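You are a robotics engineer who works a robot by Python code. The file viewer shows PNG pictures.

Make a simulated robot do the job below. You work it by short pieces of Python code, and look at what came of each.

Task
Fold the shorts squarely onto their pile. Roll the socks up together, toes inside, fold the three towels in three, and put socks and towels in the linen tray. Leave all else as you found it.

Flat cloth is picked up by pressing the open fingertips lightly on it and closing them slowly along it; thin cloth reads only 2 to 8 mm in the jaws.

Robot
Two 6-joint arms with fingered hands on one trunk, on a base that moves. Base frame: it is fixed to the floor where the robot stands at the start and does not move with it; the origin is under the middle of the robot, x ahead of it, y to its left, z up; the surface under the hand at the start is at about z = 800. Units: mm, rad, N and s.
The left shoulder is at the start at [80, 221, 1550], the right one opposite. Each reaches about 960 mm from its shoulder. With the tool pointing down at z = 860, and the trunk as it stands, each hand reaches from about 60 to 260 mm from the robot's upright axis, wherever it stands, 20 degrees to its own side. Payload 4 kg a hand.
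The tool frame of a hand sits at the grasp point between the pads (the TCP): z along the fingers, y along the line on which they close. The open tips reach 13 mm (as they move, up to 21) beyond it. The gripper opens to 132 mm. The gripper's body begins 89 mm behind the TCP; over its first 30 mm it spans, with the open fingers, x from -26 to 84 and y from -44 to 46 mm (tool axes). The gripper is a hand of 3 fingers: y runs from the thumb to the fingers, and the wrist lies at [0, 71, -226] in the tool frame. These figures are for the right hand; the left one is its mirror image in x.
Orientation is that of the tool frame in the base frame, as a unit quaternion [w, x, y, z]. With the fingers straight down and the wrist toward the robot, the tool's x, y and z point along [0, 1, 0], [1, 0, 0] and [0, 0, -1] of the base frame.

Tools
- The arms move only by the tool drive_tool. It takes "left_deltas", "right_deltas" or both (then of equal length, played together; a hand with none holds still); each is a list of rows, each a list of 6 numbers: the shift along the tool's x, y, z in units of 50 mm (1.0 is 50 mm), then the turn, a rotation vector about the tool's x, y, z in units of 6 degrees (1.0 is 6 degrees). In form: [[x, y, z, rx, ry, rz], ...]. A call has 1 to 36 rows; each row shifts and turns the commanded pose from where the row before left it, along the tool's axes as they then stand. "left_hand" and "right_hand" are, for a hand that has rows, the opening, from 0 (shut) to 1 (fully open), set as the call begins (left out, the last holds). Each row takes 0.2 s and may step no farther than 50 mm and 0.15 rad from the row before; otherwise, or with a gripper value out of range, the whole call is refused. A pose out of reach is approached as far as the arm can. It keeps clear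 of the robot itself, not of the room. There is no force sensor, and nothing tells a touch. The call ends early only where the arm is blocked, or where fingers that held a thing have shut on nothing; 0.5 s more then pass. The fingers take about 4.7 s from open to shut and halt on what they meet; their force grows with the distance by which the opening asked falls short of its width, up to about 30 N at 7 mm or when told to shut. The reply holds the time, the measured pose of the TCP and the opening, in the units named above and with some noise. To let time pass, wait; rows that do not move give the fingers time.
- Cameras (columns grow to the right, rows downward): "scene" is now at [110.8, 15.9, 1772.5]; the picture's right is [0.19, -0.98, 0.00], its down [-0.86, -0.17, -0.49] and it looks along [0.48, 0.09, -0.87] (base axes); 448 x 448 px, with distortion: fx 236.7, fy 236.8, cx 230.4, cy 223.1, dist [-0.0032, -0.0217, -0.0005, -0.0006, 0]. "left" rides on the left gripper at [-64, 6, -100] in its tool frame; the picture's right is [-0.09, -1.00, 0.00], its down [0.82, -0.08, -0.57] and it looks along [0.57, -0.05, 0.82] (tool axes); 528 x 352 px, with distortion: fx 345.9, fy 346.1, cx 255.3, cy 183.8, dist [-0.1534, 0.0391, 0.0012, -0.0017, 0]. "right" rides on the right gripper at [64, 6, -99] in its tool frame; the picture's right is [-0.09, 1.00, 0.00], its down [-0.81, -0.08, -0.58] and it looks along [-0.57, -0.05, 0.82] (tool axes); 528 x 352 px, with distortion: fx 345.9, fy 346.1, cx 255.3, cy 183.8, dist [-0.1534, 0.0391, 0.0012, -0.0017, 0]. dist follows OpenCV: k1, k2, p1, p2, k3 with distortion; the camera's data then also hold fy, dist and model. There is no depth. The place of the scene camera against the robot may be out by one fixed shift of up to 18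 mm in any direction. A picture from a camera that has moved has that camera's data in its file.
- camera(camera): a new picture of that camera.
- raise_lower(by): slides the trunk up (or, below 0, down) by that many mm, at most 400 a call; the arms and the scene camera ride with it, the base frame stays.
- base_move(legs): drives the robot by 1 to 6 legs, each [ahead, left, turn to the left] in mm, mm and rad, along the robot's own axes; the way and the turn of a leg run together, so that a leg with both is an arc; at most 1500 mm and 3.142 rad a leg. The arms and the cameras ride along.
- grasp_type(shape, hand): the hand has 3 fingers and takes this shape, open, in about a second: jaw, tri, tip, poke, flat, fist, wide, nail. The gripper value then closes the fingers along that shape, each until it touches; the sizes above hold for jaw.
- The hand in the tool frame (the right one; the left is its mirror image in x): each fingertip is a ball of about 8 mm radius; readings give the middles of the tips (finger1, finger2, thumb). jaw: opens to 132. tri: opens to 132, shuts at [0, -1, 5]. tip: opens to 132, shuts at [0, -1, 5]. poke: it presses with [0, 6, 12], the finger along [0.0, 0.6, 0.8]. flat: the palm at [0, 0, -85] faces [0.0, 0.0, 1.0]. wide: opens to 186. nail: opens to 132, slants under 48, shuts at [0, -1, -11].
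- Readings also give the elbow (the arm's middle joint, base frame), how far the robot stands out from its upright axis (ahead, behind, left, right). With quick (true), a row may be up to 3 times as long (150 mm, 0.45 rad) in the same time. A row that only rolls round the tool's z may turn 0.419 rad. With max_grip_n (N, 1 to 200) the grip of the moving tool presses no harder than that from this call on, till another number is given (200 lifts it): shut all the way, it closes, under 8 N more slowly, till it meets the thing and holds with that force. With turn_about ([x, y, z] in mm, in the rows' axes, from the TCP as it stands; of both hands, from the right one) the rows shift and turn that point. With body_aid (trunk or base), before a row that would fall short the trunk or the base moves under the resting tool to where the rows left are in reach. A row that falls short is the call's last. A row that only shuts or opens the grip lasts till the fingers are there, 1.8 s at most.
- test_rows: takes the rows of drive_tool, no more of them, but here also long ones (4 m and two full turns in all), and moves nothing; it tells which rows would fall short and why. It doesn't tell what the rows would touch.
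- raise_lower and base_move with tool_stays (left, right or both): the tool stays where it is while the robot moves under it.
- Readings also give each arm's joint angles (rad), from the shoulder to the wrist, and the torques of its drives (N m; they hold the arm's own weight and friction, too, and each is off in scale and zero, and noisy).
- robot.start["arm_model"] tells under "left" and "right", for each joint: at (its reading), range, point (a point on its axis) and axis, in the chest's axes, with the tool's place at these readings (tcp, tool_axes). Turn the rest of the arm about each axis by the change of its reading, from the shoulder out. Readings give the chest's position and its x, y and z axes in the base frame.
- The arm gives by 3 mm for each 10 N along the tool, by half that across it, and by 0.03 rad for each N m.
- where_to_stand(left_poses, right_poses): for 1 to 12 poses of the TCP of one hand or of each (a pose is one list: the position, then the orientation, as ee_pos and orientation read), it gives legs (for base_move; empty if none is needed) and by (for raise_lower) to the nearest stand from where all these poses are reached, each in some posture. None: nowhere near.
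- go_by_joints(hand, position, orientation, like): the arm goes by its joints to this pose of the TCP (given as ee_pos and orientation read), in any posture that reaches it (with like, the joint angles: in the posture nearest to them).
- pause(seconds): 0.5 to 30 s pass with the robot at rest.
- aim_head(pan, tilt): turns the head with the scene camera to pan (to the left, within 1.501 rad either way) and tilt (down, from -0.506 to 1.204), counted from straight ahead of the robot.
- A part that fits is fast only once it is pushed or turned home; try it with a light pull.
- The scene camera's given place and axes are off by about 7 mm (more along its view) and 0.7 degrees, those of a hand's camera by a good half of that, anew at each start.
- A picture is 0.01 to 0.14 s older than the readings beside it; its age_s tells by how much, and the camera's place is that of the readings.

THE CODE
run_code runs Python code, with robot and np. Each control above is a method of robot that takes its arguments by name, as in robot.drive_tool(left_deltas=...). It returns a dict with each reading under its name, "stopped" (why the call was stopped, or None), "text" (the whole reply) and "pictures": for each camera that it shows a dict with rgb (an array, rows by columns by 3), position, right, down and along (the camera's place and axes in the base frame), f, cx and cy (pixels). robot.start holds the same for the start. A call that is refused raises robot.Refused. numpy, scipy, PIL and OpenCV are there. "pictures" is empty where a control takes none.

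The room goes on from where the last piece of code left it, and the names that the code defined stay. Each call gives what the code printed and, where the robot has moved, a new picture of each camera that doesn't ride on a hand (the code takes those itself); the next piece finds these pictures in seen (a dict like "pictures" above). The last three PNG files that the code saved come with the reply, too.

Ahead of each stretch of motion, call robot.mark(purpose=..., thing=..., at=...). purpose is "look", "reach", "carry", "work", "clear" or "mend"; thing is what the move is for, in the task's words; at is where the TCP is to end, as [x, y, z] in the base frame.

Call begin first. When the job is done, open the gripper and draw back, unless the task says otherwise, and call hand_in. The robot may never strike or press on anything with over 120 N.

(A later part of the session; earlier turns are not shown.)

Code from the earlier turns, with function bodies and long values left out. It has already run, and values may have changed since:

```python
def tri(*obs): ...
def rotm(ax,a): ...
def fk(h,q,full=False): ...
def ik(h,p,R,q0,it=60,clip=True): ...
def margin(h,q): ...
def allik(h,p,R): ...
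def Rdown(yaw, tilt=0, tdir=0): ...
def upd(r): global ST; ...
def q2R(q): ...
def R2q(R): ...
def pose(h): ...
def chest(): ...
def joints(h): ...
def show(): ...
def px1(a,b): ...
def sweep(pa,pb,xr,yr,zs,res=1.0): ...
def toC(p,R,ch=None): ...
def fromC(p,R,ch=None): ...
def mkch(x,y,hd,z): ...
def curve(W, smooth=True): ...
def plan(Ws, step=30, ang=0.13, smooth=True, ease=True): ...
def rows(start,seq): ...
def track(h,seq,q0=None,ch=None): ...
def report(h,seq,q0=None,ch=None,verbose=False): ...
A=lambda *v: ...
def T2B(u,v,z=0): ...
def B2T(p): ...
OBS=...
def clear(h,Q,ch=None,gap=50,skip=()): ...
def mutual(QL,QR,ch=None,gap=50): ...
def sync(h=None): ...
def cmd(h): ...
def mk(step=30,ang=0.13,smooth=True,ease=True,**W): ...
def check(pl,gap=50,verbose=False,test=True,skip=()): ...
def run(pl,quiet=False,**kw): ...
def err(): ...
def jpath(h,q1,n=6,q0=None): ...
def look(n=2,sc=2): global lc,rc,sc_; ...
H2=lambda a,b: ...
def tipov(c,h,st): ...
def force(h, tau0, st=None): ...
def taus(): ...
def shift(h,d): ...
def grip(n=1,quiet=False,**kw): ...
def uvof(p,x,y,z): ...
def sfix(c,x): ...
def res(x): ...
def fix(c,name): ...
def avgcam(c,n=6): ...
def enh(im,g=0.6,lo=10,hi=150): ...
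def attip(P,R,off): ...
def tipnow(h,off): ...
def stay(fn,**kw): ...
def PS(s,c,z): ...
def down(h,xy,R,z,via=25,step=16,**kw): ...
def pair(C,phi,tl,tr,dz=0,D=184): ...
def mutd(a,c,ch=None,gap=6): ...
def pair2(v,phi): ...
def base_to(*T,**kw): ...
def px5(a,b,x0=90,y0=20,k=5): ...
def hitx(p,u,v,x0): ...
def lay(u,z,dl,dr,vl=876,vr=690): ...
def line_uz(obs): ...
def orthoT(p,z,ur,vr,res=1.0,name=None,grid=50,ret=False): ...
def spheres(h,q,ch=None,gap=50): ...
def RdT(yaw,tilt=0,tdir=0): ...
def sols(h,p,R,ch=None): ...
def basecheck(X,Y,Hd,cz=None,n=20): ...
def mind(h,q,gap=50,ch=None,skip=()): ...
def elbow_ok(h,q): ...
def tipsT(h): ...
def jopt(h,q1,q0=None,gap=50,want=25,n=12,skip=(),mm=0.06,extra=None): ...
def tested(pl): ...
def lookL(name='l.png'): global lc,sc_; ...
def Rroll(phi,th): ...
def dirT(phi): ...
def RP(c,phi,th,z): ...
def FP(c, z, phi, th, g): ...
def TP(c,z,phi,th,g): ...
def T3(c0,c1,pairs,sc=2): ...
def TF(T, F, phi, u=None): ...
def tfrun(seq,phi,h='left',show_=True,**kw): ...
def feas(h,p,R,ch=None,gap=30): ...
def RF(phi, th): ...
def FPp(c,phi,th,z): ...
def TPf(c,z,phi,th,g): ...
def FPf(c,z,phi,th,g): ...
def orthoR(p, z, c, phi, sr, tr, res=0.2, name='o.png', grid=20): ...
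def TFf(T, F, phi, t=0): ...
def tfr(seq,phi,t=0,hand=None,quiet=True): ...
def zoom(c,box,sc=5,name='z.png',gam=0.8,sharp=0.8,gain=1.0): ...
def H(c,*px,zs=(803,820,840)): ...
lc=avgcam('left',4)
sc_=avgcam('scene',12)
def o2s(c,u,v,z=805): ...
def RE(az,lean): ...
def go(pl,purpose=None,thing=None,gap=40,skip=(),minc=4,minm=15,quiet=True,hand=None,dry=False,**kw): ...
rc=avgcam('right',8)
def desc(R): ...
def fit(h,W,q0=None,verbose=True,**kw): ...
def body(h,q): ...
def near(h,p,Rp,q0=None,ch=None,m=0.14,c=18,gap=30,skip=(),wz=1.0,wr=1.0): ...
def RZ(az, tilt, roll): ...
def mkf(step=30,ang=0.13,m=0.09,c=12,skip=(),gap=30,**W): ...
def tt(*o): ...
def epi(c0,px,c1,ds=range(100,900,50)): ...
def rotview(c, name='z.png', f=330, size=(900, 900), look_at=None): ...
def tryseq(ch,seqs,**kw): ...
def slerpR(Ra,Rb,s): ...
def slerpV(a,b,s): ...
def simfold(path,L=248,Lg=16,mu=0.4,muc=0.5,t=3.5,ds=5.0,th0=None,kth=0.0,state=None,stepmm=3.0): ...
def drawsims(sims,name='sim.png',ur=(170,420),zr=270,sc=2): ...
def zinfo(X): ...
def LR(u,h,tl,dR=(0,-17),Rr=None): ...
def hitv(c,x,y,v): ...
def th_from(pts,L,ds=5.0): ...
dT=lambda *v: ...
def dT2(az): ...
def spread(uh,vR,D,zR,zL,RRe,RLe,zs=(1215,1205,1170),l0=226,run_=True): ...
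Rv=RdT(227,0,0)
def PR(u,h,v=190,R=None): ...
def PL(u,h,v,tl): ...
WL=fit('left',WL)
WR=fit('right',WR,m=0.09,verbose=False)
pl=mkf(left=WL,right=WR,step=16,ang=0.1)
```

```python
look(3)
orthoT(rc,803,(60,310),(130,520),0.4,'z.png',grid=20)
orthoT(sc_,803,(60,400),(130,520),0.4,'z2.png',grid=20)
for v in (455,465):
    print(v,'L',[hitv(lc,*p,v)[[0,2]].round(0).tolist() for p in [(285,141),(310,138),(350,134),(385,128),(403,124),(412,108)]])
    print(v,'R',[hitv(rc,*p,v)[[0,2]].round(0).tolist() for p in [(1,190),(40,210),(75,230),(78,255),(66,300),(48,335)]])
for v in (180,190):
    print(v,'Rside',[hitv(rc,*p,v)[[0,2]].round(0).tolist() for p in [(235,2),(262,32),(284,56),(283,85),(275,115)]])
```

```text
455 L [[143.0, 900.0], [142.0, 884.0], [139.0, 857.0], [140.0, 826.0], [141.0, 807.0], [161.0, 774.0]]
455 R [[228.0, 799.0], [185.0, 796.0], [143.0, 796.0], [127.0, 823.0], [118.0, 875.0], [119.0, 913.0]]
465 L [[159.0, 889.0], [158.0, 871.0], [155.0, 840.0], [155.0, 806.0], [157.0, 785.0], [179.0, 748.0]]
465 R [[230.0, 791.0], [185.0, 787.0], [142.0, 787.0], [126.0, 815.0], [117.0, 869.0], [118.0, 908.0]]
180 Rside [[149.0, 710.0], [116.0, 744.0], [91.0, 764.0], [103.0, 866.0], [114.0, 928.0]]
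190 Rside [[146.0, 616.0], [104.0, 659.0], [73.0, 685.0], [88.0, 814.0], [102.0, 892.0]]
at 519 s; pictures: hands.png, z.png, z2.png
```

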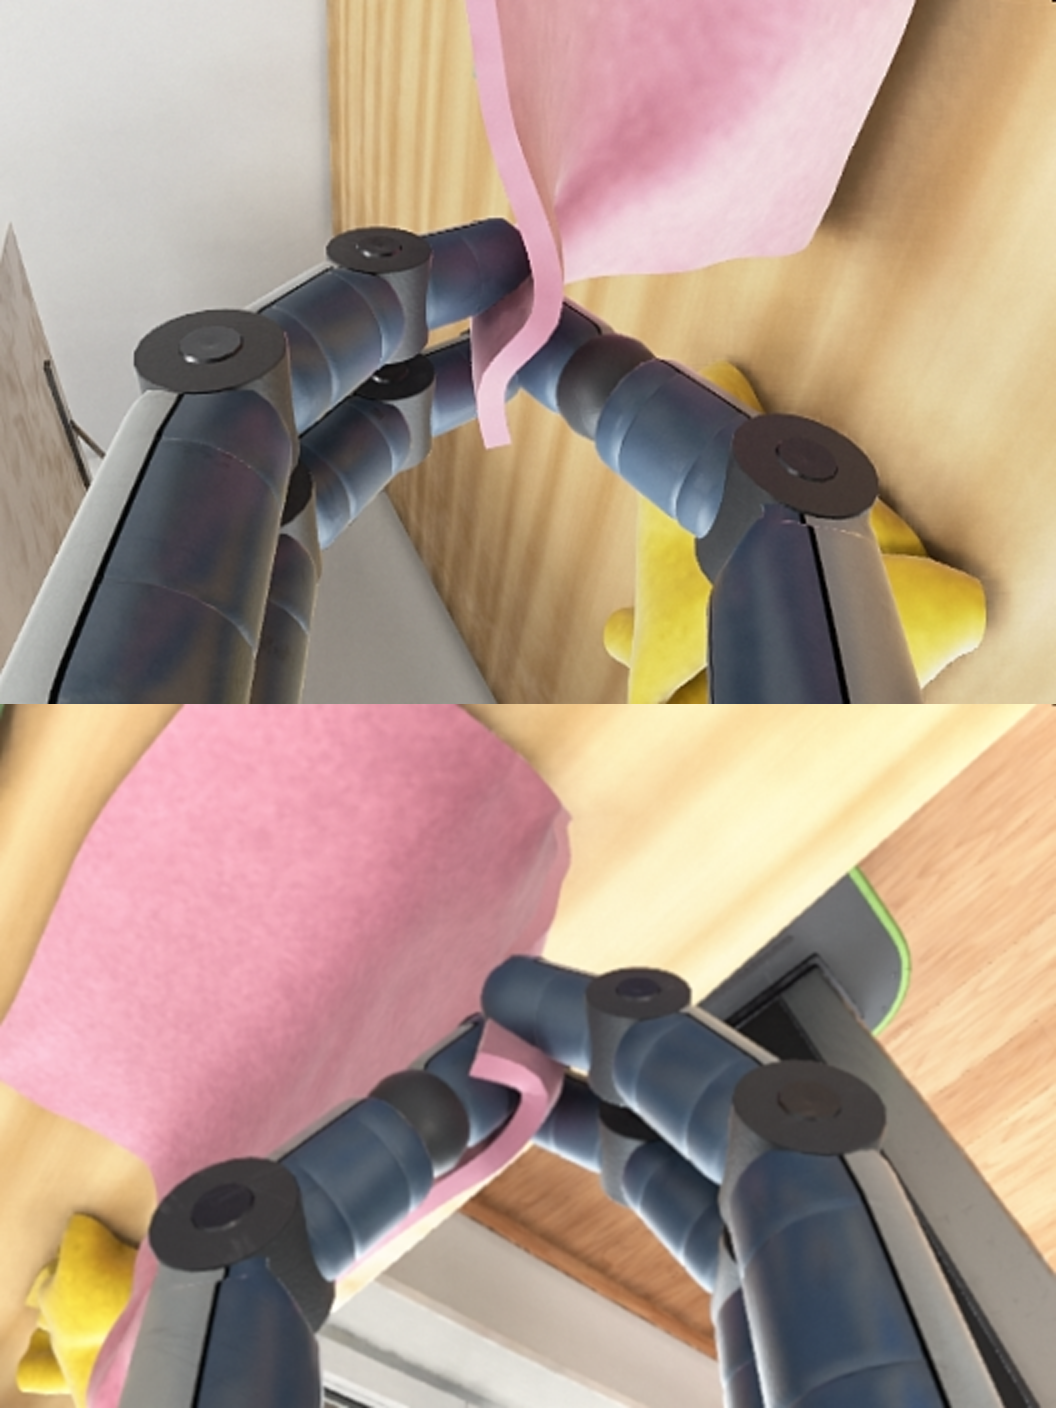

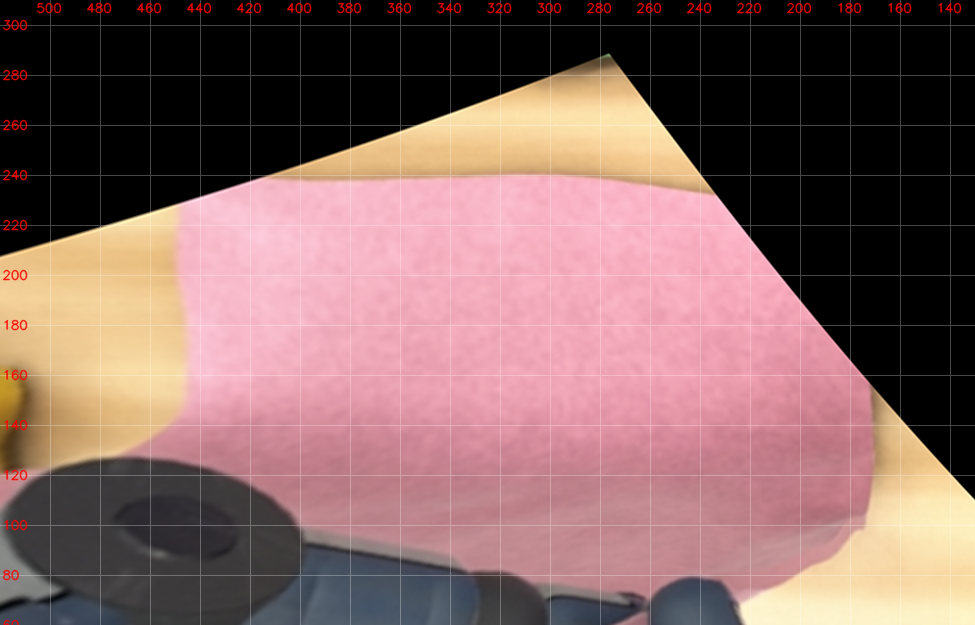

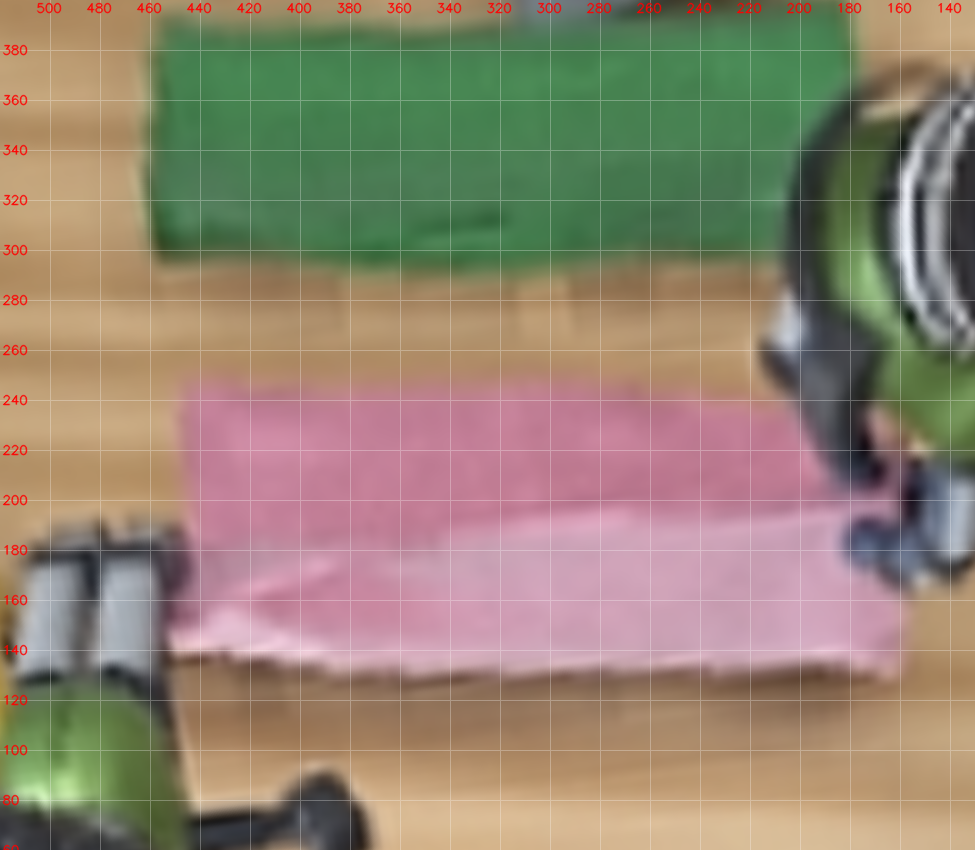

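```python
WR=[PR(150,172,187),PR(185,157,185),PR(215,131,184),PR(232,106,183)]
WL=[PL(130,155,436,62),PL(168,141,434,58),PL(202,117,433,53),PL(223,95,432,49)]
WL=fit('left',WL,verbose=False); WR=fit('right',WR,m=0.09,verbose=False)
pl=mkf(left=WL,right=WR,step=16,ang=0.1)
go(pl,'work','towels',gap=6)
look(3); zoom(sc_,(170,170,320,290),7,'z2.png')
orthoT(rc,806,(90,310),(130,520),0.4,'z.png',grid=20)
```

```text
left n11 err 0.000 margin 0.21 clear 72@10; right n11 err 0.000 margin 0.32 clear 80@10
  mutual (142, 'hand7', 'hand6', 10)
at 522 s; pictures: scene, hands.png, z2.png, z.png
```

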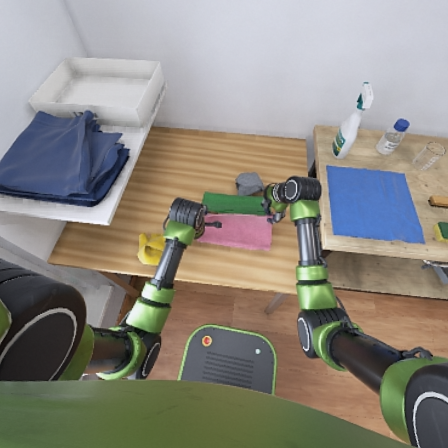

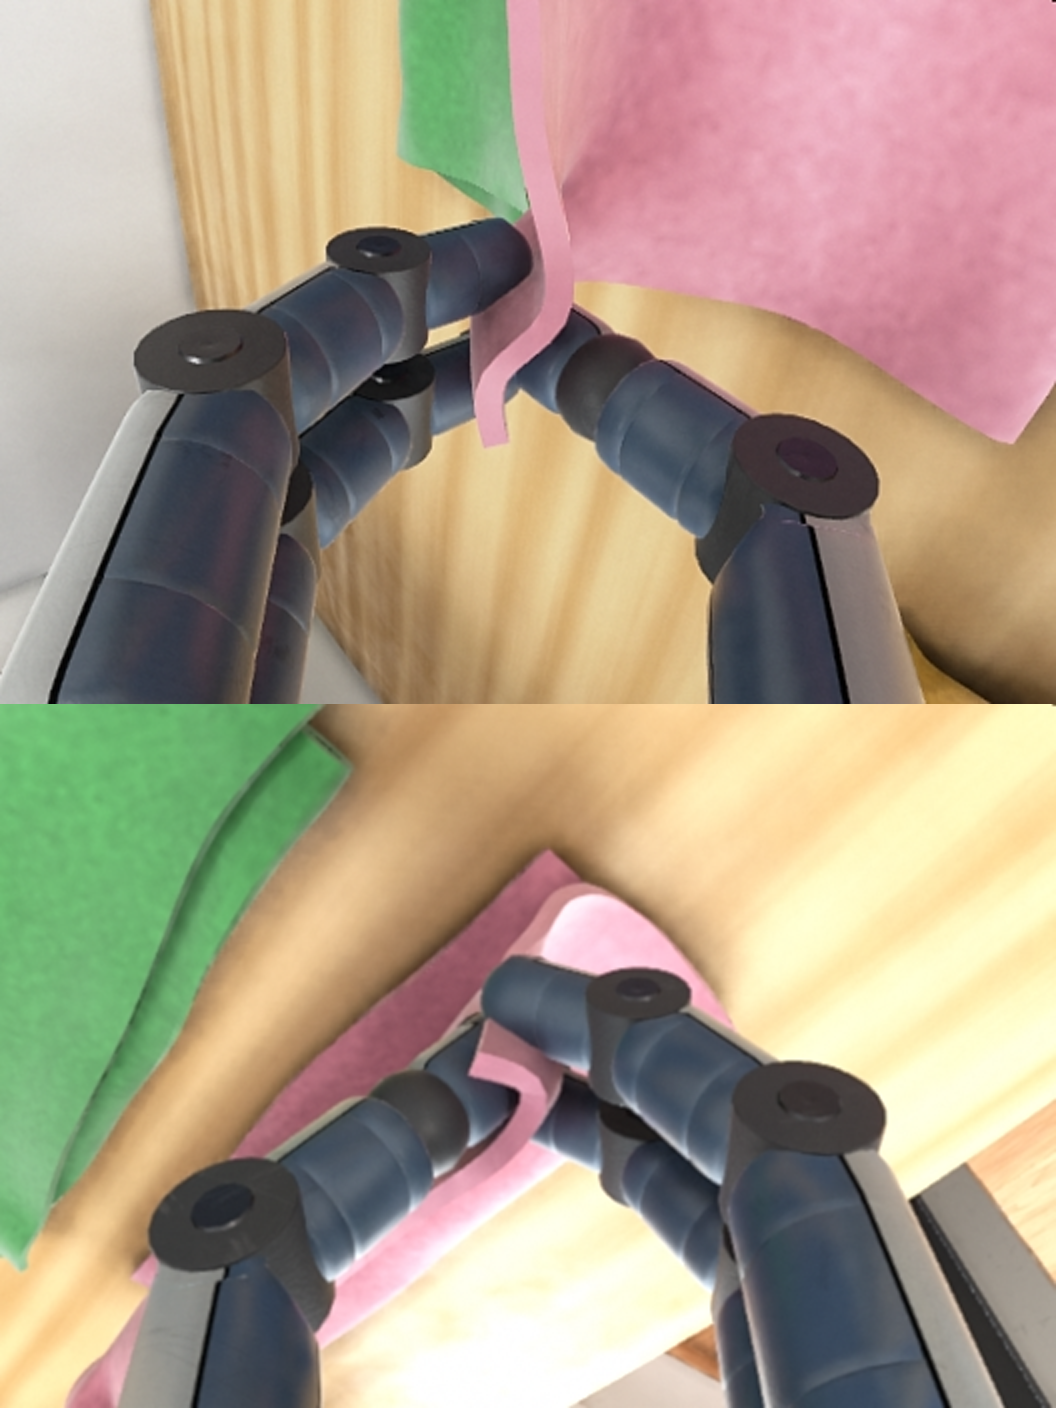

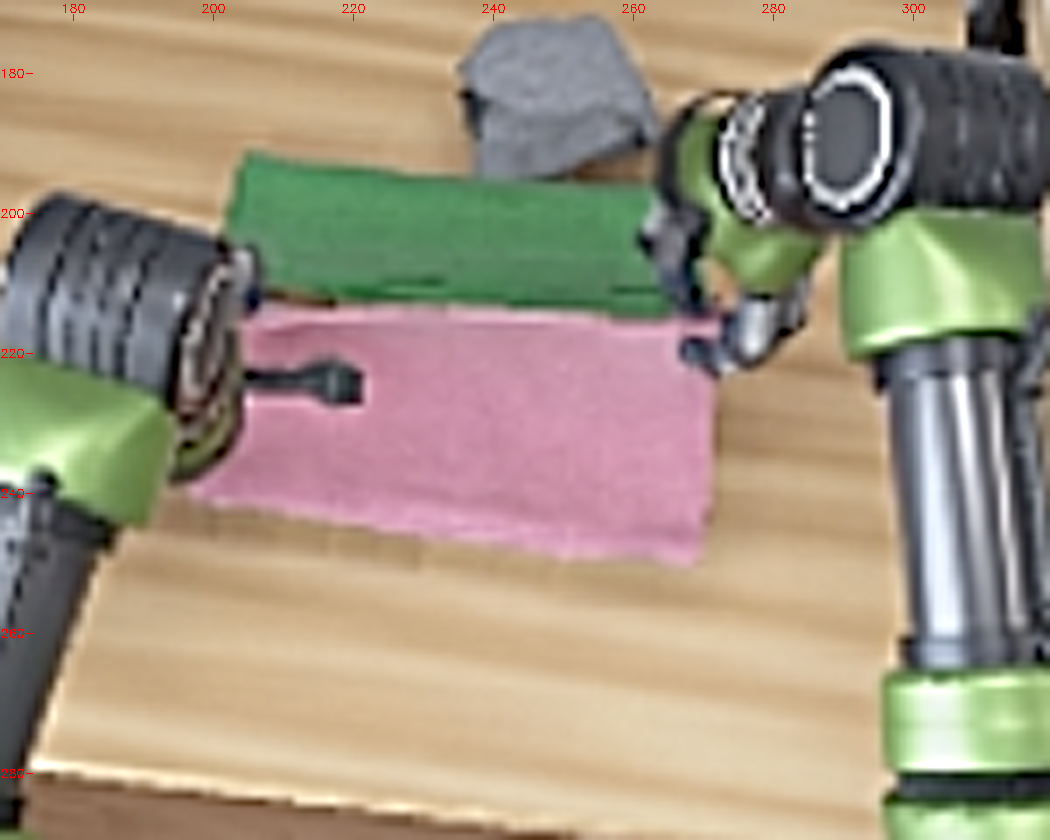

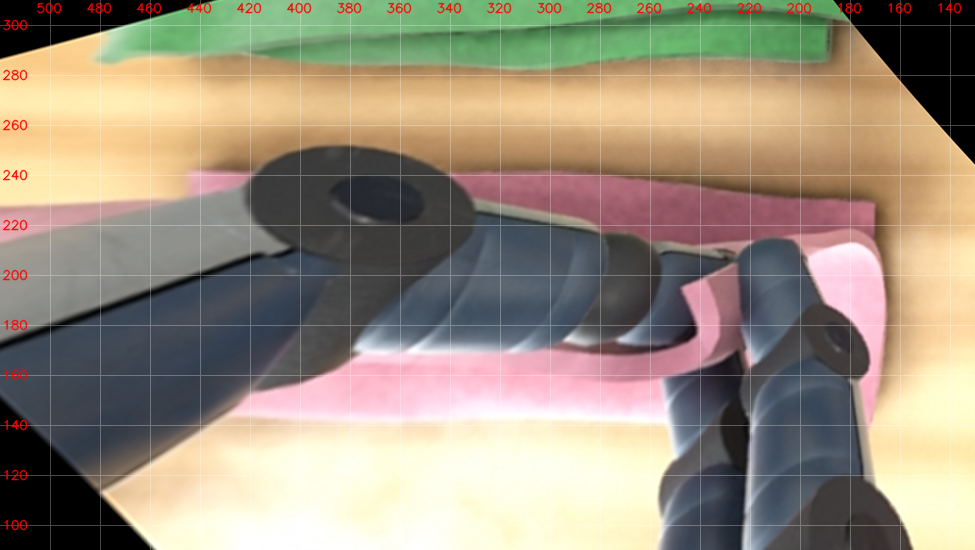

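```python
print('free');H(rc,(275,73),(67,286),zs=(804,))
print('fold');H(rc,(290,229),(220,280),(162,320),zs=(808,814))
H(lc,(506,221),(527,190),zs=(808,814))
H(sc_,(197,241),(230,246.5),(269,250),zs=(810,))
```

```text
free
(275, 73) [[227.0, 171.0, 804.0]]
(67, 286) [[240.0, 445.0, 804.0]]
fold
(290, 229) [[137.0, 250.0, 808.0], [141.0, 246.0, 814.0]]
(220, 280) [[141.0, 333.0, 808.0], [145.0, 327.0, 814.0]]
(162, 320) [[146.0, 421.0, 808.0], [150.0, 412.0, 814.0]]
(506, 221) [[150.0, 448.0, 808.0], [150.0, 445.0, 814.0]]
(527, 190) [[149.0, 431.0, 808.0], [149.0, 428.0, 814.0]]
(197, 241) [[151.0, 443.0, 810.0]]
(230, 246.5) [[144.0, 315.0, 810.0]]
(269, 250) [[148.0, 167.0, 810.0]]
at 522 s; pictures: none, as the robot has not moved
```

```python
WL=[PL(229,84,432,46),PL(214,66,433,47),PL(185,51,434,51),PL(155,36,435,56)]
WR=[PR(237,94,183),PR(215,76,182,RZ(40,10,180)),PR(175,56,181,RZ(37,25,180)),PR(135,33,181,RZ(35,40,180))]
WL=fit('left',WL,c=5,verbose=False); WR=fit('right',WR,m=0.09,c=3)
pl=mkf(left=WL,right=WR,step=13,ang=0.08,c=0)
for h in pl:
    Q,E=track(h,pl[h]); print(h,[round(mind(h,q,6)) for q in Q])
print([round(np.linalg.norm(a[0]-b[0])) for a,b in zip(pl['left'],pl['right'])])
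go(pl,'work','towels',gap=6,minc=0)
look(3); zoom(sc_,(170,170,320,290),7,'z2.png')
```

```text
right [237. 183. 895.] dev 0 e 0.0 z az 283 tilt 0 | y az 227 el 0 [-0.24  0.21  1.66  0.41 -1.3   2.51]
  right [215. 182. 877.] dev 0 e 0.0 z az 40 tilt 10 | y az 220 el -10 [-0.22  0.04  1.77  0.46 -1.06  2.54]
  right [175. 181. 857.] dev 0 e 0.0 z az 37 tilt 25 | y az 217 el -25 [-0.18 -0.2   1.85  0.75 -0.73  2.3 ]
  right [135. 181. 834.] dev 0 e 0.0 z az 35 tilt 40 | y az 215 el -40 [-0.14 -0.37  1.79  1.48 -0.52  1.57]
left [70, 61, 54, 47, 42, 38, 34, 30, 26, 21, 17, 15]
right [74, 65, 64, 63, 56, 49, 43, 37, 30, 24, 17, 13]
[249, 249, 250, 251, 252, 252, 253, 253, 254, 254, 255, 255]
left n12 err 0.000 margin 0.28 clear 38@11; right n12 err 0.000 margin 0.47 clear 64@2
  mutual (140, 'hand7', 'hand6', 1)
at 525 s; pictures: scene, hands.png, z2.png
```

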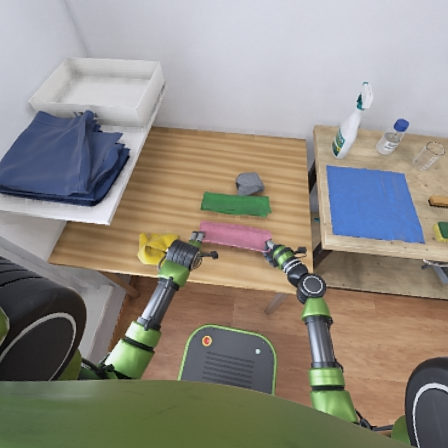

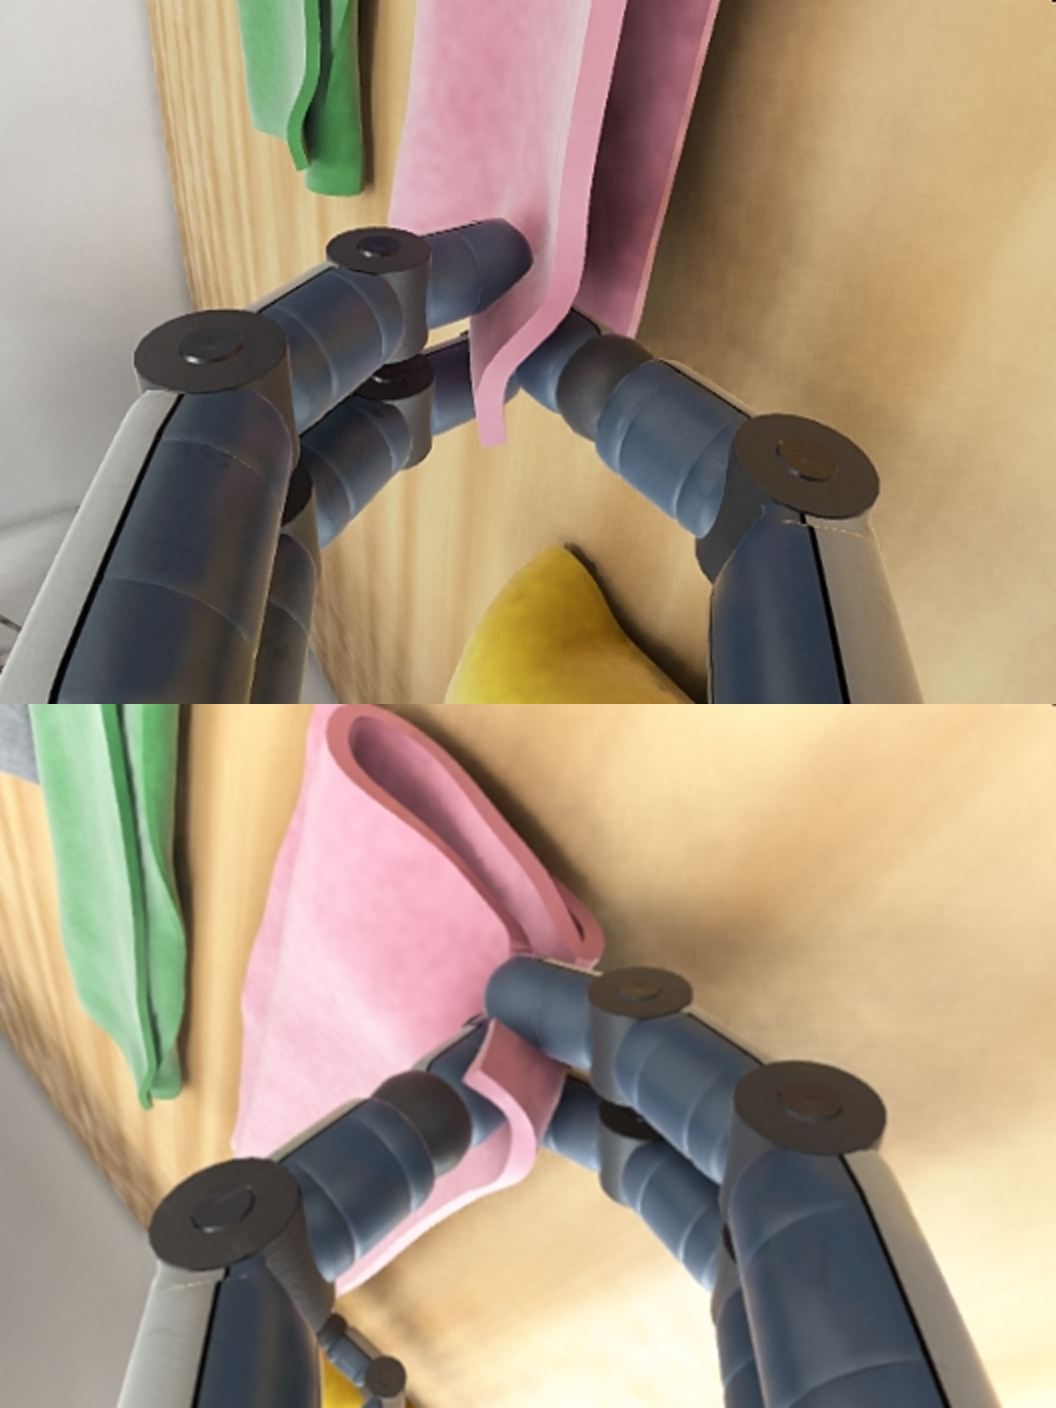

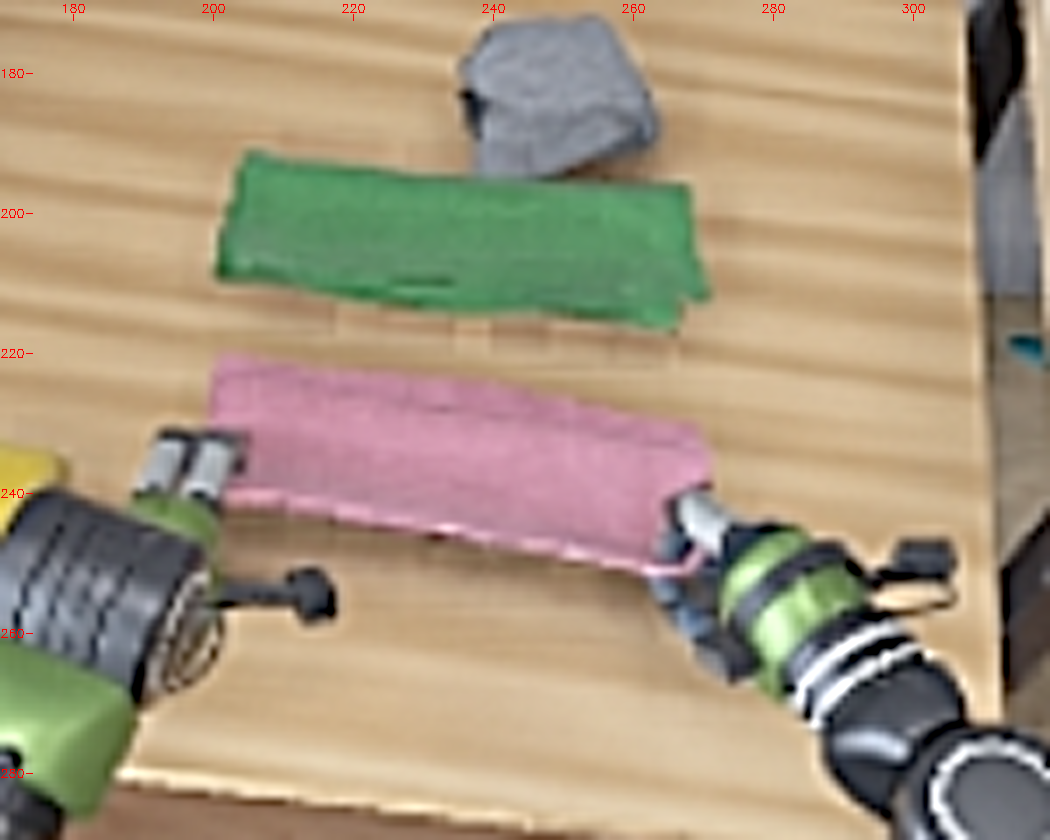

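```python
print('top edge scene');H(sc_,(205,241),(230,246),(260,250.5),zs=(825,835))
print('fold2 scene');H(sc_,(205,222.8),(230,227),(260,232),zs=(815,822))
print('free scene');H(sc_,(205,220.7),(230,223),(260,229),zs=(804,))
print('R fold2');H(rc,(164,15),(152,60),(137,120),(124,190),zs=(812,820))
print('R free');H(rc,(155,8),(136,90),(121,150),(116,215),zs=(804,))
for v in (170,178): print(v,'R',[hitv(rc,*p,v)[[0,2]].round(0).tolist() for p in [(168,18),(185,3),(200,50),(240,95),(255,120),(300,120),(275,85)]])
print('R top edge');H(rc,(255,240),(210,262),(170,292),zs=(825,832))
print('L fold1');H(lc,(359,2),(320,165),zs=(808,814)); print('L top edge');H(lc,(304,2),(285,130),zs=(832,840))
```

```text
top edge scene
(205, 241) [[147.0, 410.0, 825.0], [143.0, 408.0, 835.0]]
(230, 246) [[139.0, 314.0, 825.0], [134.0, 314.0, 835.0]]
(260, 250.5) [[134.0, 202.0, 825.0], [130.0, 203.0, 835.0]]
fold2 scene
(205, 222.8) [[230.0, 425.0, 815.0], [226.0, 424.0, 822.0]]
(230, 227) [[224.0, 325.0, 815.0], [220.0, 324.0, 822.0]]
(260, 232) [[216.0, 206.0, 815.0], [213.0, 206.0, 822.0]]
free scene
(205, 220.7) [[246.0, 429.0, 804.0]]
(230, 223) [[248.0, 328.0, 804.0]]
(260, 229) [[235.0, 206.0, 804.0]]
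R fold2
(164, 15) [[217.0, 178.0, 812.0], [208.0, 171.0, 820.0]]
(152, 60) [[219.0, 205.0, 812.0], [210.0, 196.0, 820.0]]
(137, 120) [[222.0, 255.0, 812.0], [213.0, 241.0, 820.0]]
(124, 190) [[226.0, 347.0, 812.0], [217.0, 325.0, 820.0]]
R free
(155, 8) [[232.0, 186.0, 804.0]]
(136, 90) [[236.0, 246.0, 804.0]]
(121, 150) [[244.0, 318.0, 804.0]]
(116, 215) [[242.0, 434.0, 804.0]]
170 R [[206.0, 820.0], [212.0, 807.0], [185.0, 821.0], [161.0, 823.0], [150.0, 827.0], [141.0, 810.0], [158.0, 806.0]]
178 R [[214.0, 812.0], [221.0, 797.0], [192.0, 812.0], [165.0, 815.0], [153.0, 819.0], [143.0, 801.0], [162.0, 796.0]]
R top edge
(255, 240) [[122.0, 226.0, 825.0], [121.0, 214.0, 832.0]]
(210, 262) [[131.0, 281.0, 825.0], [130.0, 265.0, 832.0]]
(170, 292) [[142.0, 388.0, 825.0], [140.0, 363.0, 832.0]]
L fold1
(359, 2) [[147.0, 376.0, 808.0], [142.0, 375.0, 814.0]]
(320, 165) [[149.0, 435.0, 808.0], [143.0, 430.0, 814.0]]
L top edge
(304, 2) [[145.0, 376.0, 832.0], [136.0, 375.0, 840.0]]
(285, 130) [[145.0, 414.0, 832.0], [136.0, 408.0, 840.0]]
at 525 s; pictures: none, as the robot has not moved
```

```python
RRf=RZ(35,40,180)
WL=[PL(172,55,435,54),PL(186,56,435,54),PL(178,45,435,55),PL(165,36,435,56)]
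WR=[PR(156,54,181,RRf),PR(176,56,181,RRf),PR(166,44,181,RRf),PR(151,35,181,RRf)]
pl=mk(left=WL,right=WR,step=11)
go(pl,'work','towels',gap=6,minc=0)
look(3); zoom(sc_,(170,170,320,290),7,'z2.png')
```

```text
left n9 err 0.000 margin 0.56 clear 38@8; right n9 err 0.000 margin 0.75 clear 69@7
  mutual (165, 'hand7', 'hand5', 1)
at 527 s; pictures: scene, hands.png, z2.png
```

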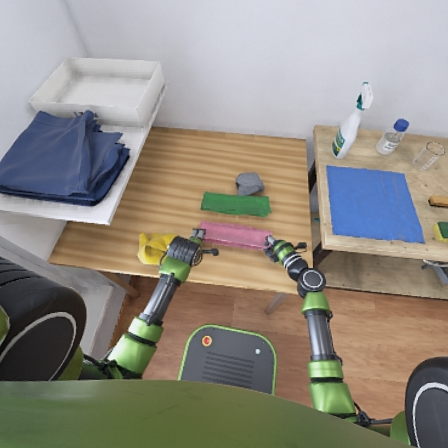

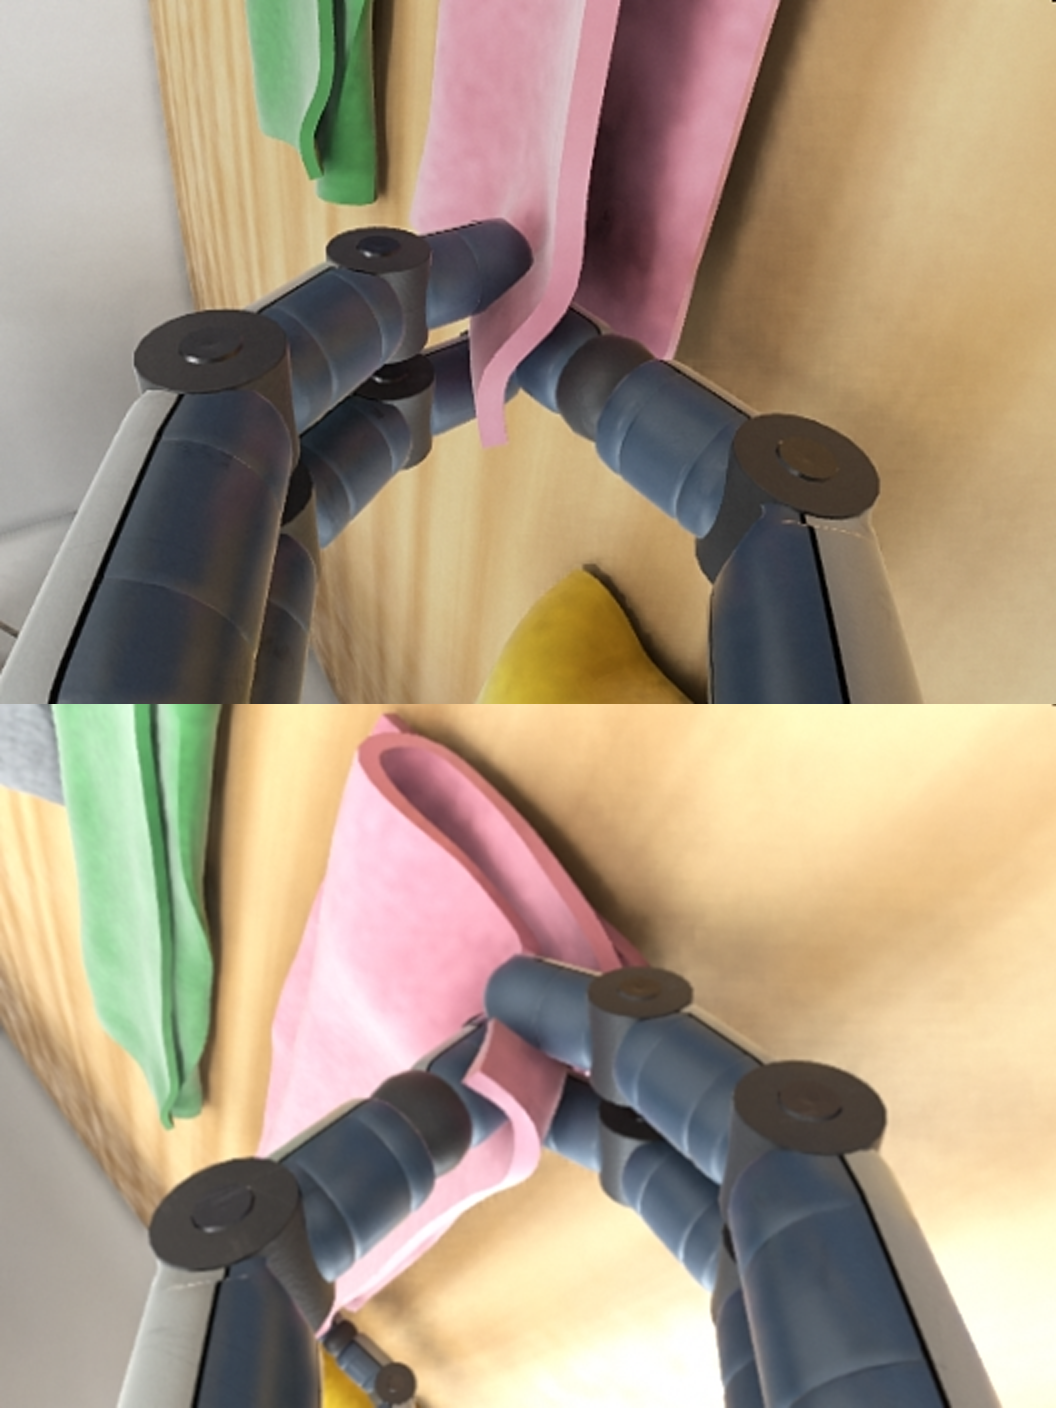

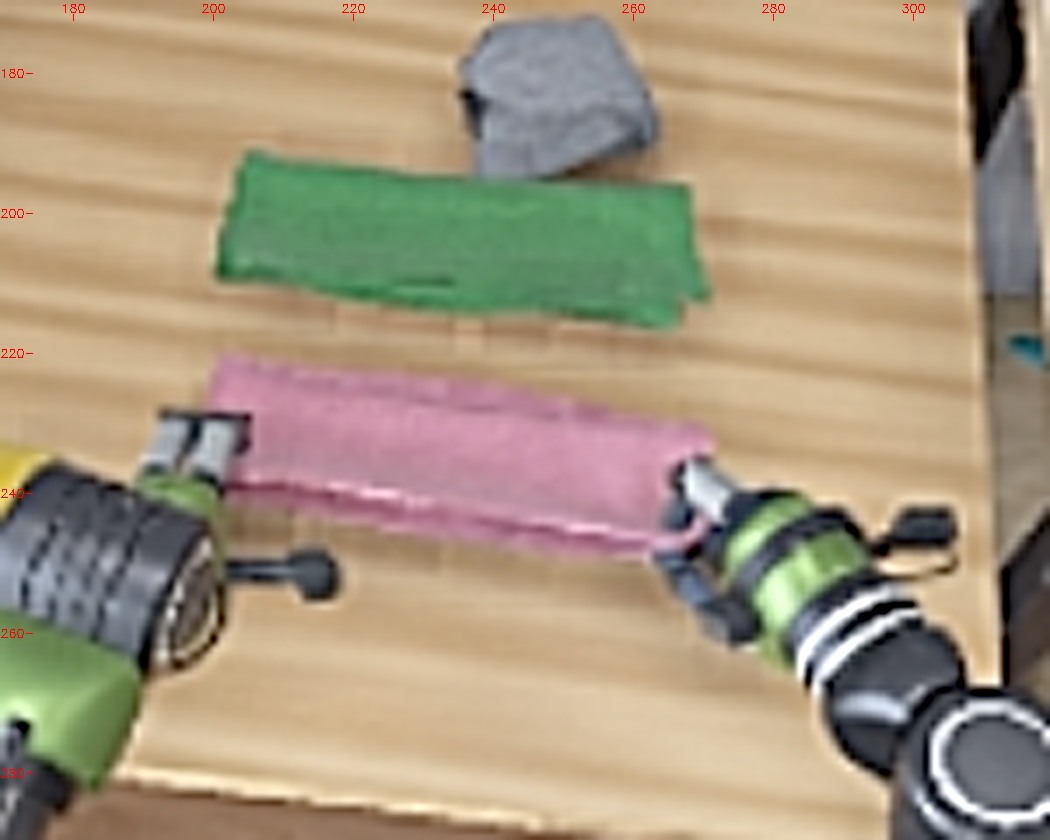

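```python
def release(dl=(-1,0.1),dr=(-0.75,-0.66),op=0.16,up=45):
    pL,RL=cmd('left'); pR,RR=cmd('right')
    def seq(p,R,s,d):
        out=[(p+R[:,1]*s*k,R) for k in (0,2,5,7)]
        for a,z in [(6,0),(19,0),(38,4),(56,22),(64,up)]: out.append((p+R[:,1]*s*7+dT(d[0]*a,d[1]*a,z),R))
        return out
    return {'left':seq(pL,RL,1,dl),'right':seq(pR,RR,-1,dr)}
pl=release()
go(pl,'clear','towels',gap=18,left_hand=0.16,right_hand=0.16)
look(3); zoom(sc_,(120,170,320,290),5,'z2.png')
```

```text
left n9 err 0.000 margin 0.37 clear 38@0; right n9 err 0.000 margin 0.56 clear 56@6
  mutual (163, 'hand7', 'hand6', 3)
at 531 s; pictures: scene, hands.png, z2.png
```

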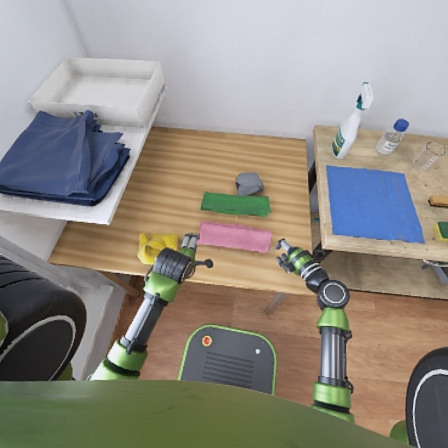

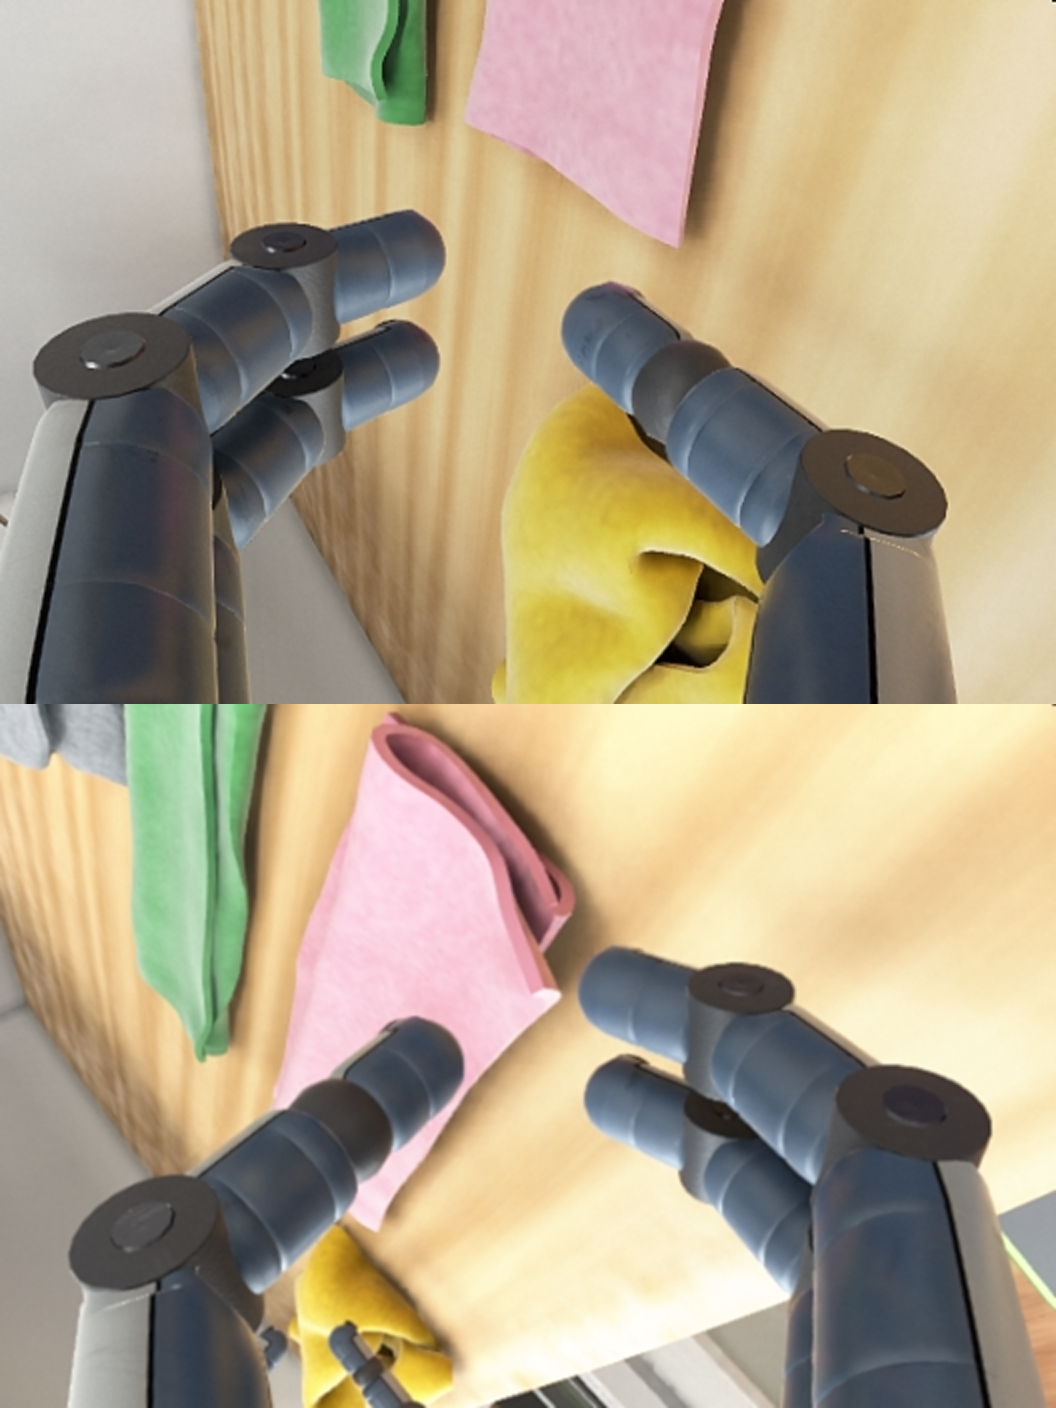

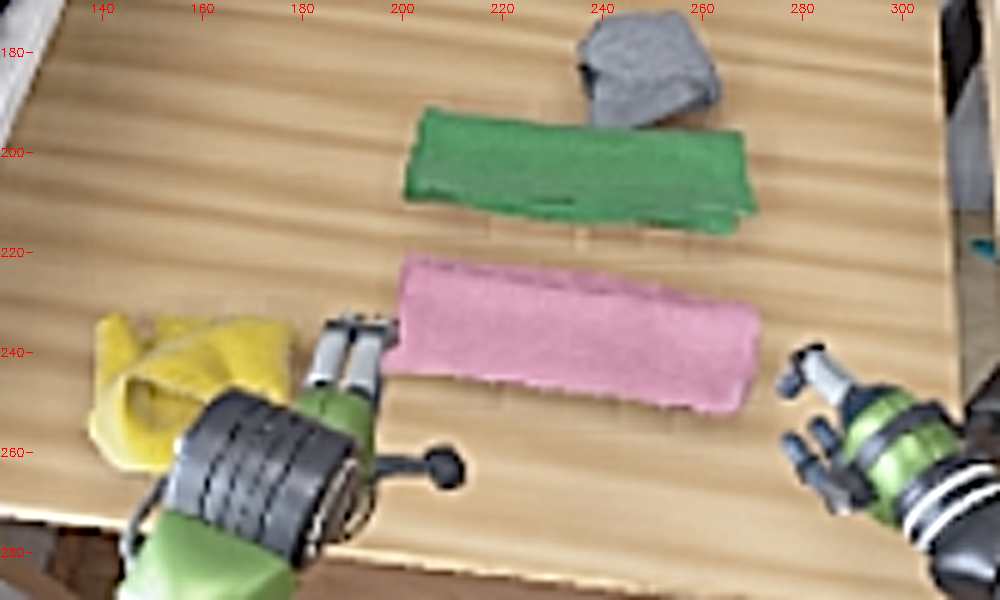

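```python
OBS['pinkf']=((128,168,800),(245,452,826))
look(6); zoom(sc_,(130,222,190,274),16,'z2.png'); zoom(rc,(135,250,235,352),8,'z.png')
H(sc_,(197,244),(230,247),(267,252),(201,220.5),(235,223.5),(271,231.5),zs=(805,815))
```

```text
(197, 244) [[140.0, 442.0, 805.0], [135.0, 440.0, 815.0]]
(230, 247) [[143.0, 315.0, 805.0], [139.0, 314.0, 815.0]]
(267, 252) [[140.0, 174.0, 805.0], [136.0, 175.0, 815.0]]
(201, 220.5) [[244.0, 445.0, 805.0], [238.0, 443.0, 815.0]]
(235, 223.5) [[247.0, 307.0, 805.0], [242.0, 307.0, 815.0]]
(271, 231.5) [[229.0, 162.0, 805.0], [224.0, 163.0, 815.0]]
at 531 s; pictures: hands.png, z2.png, z.png
```

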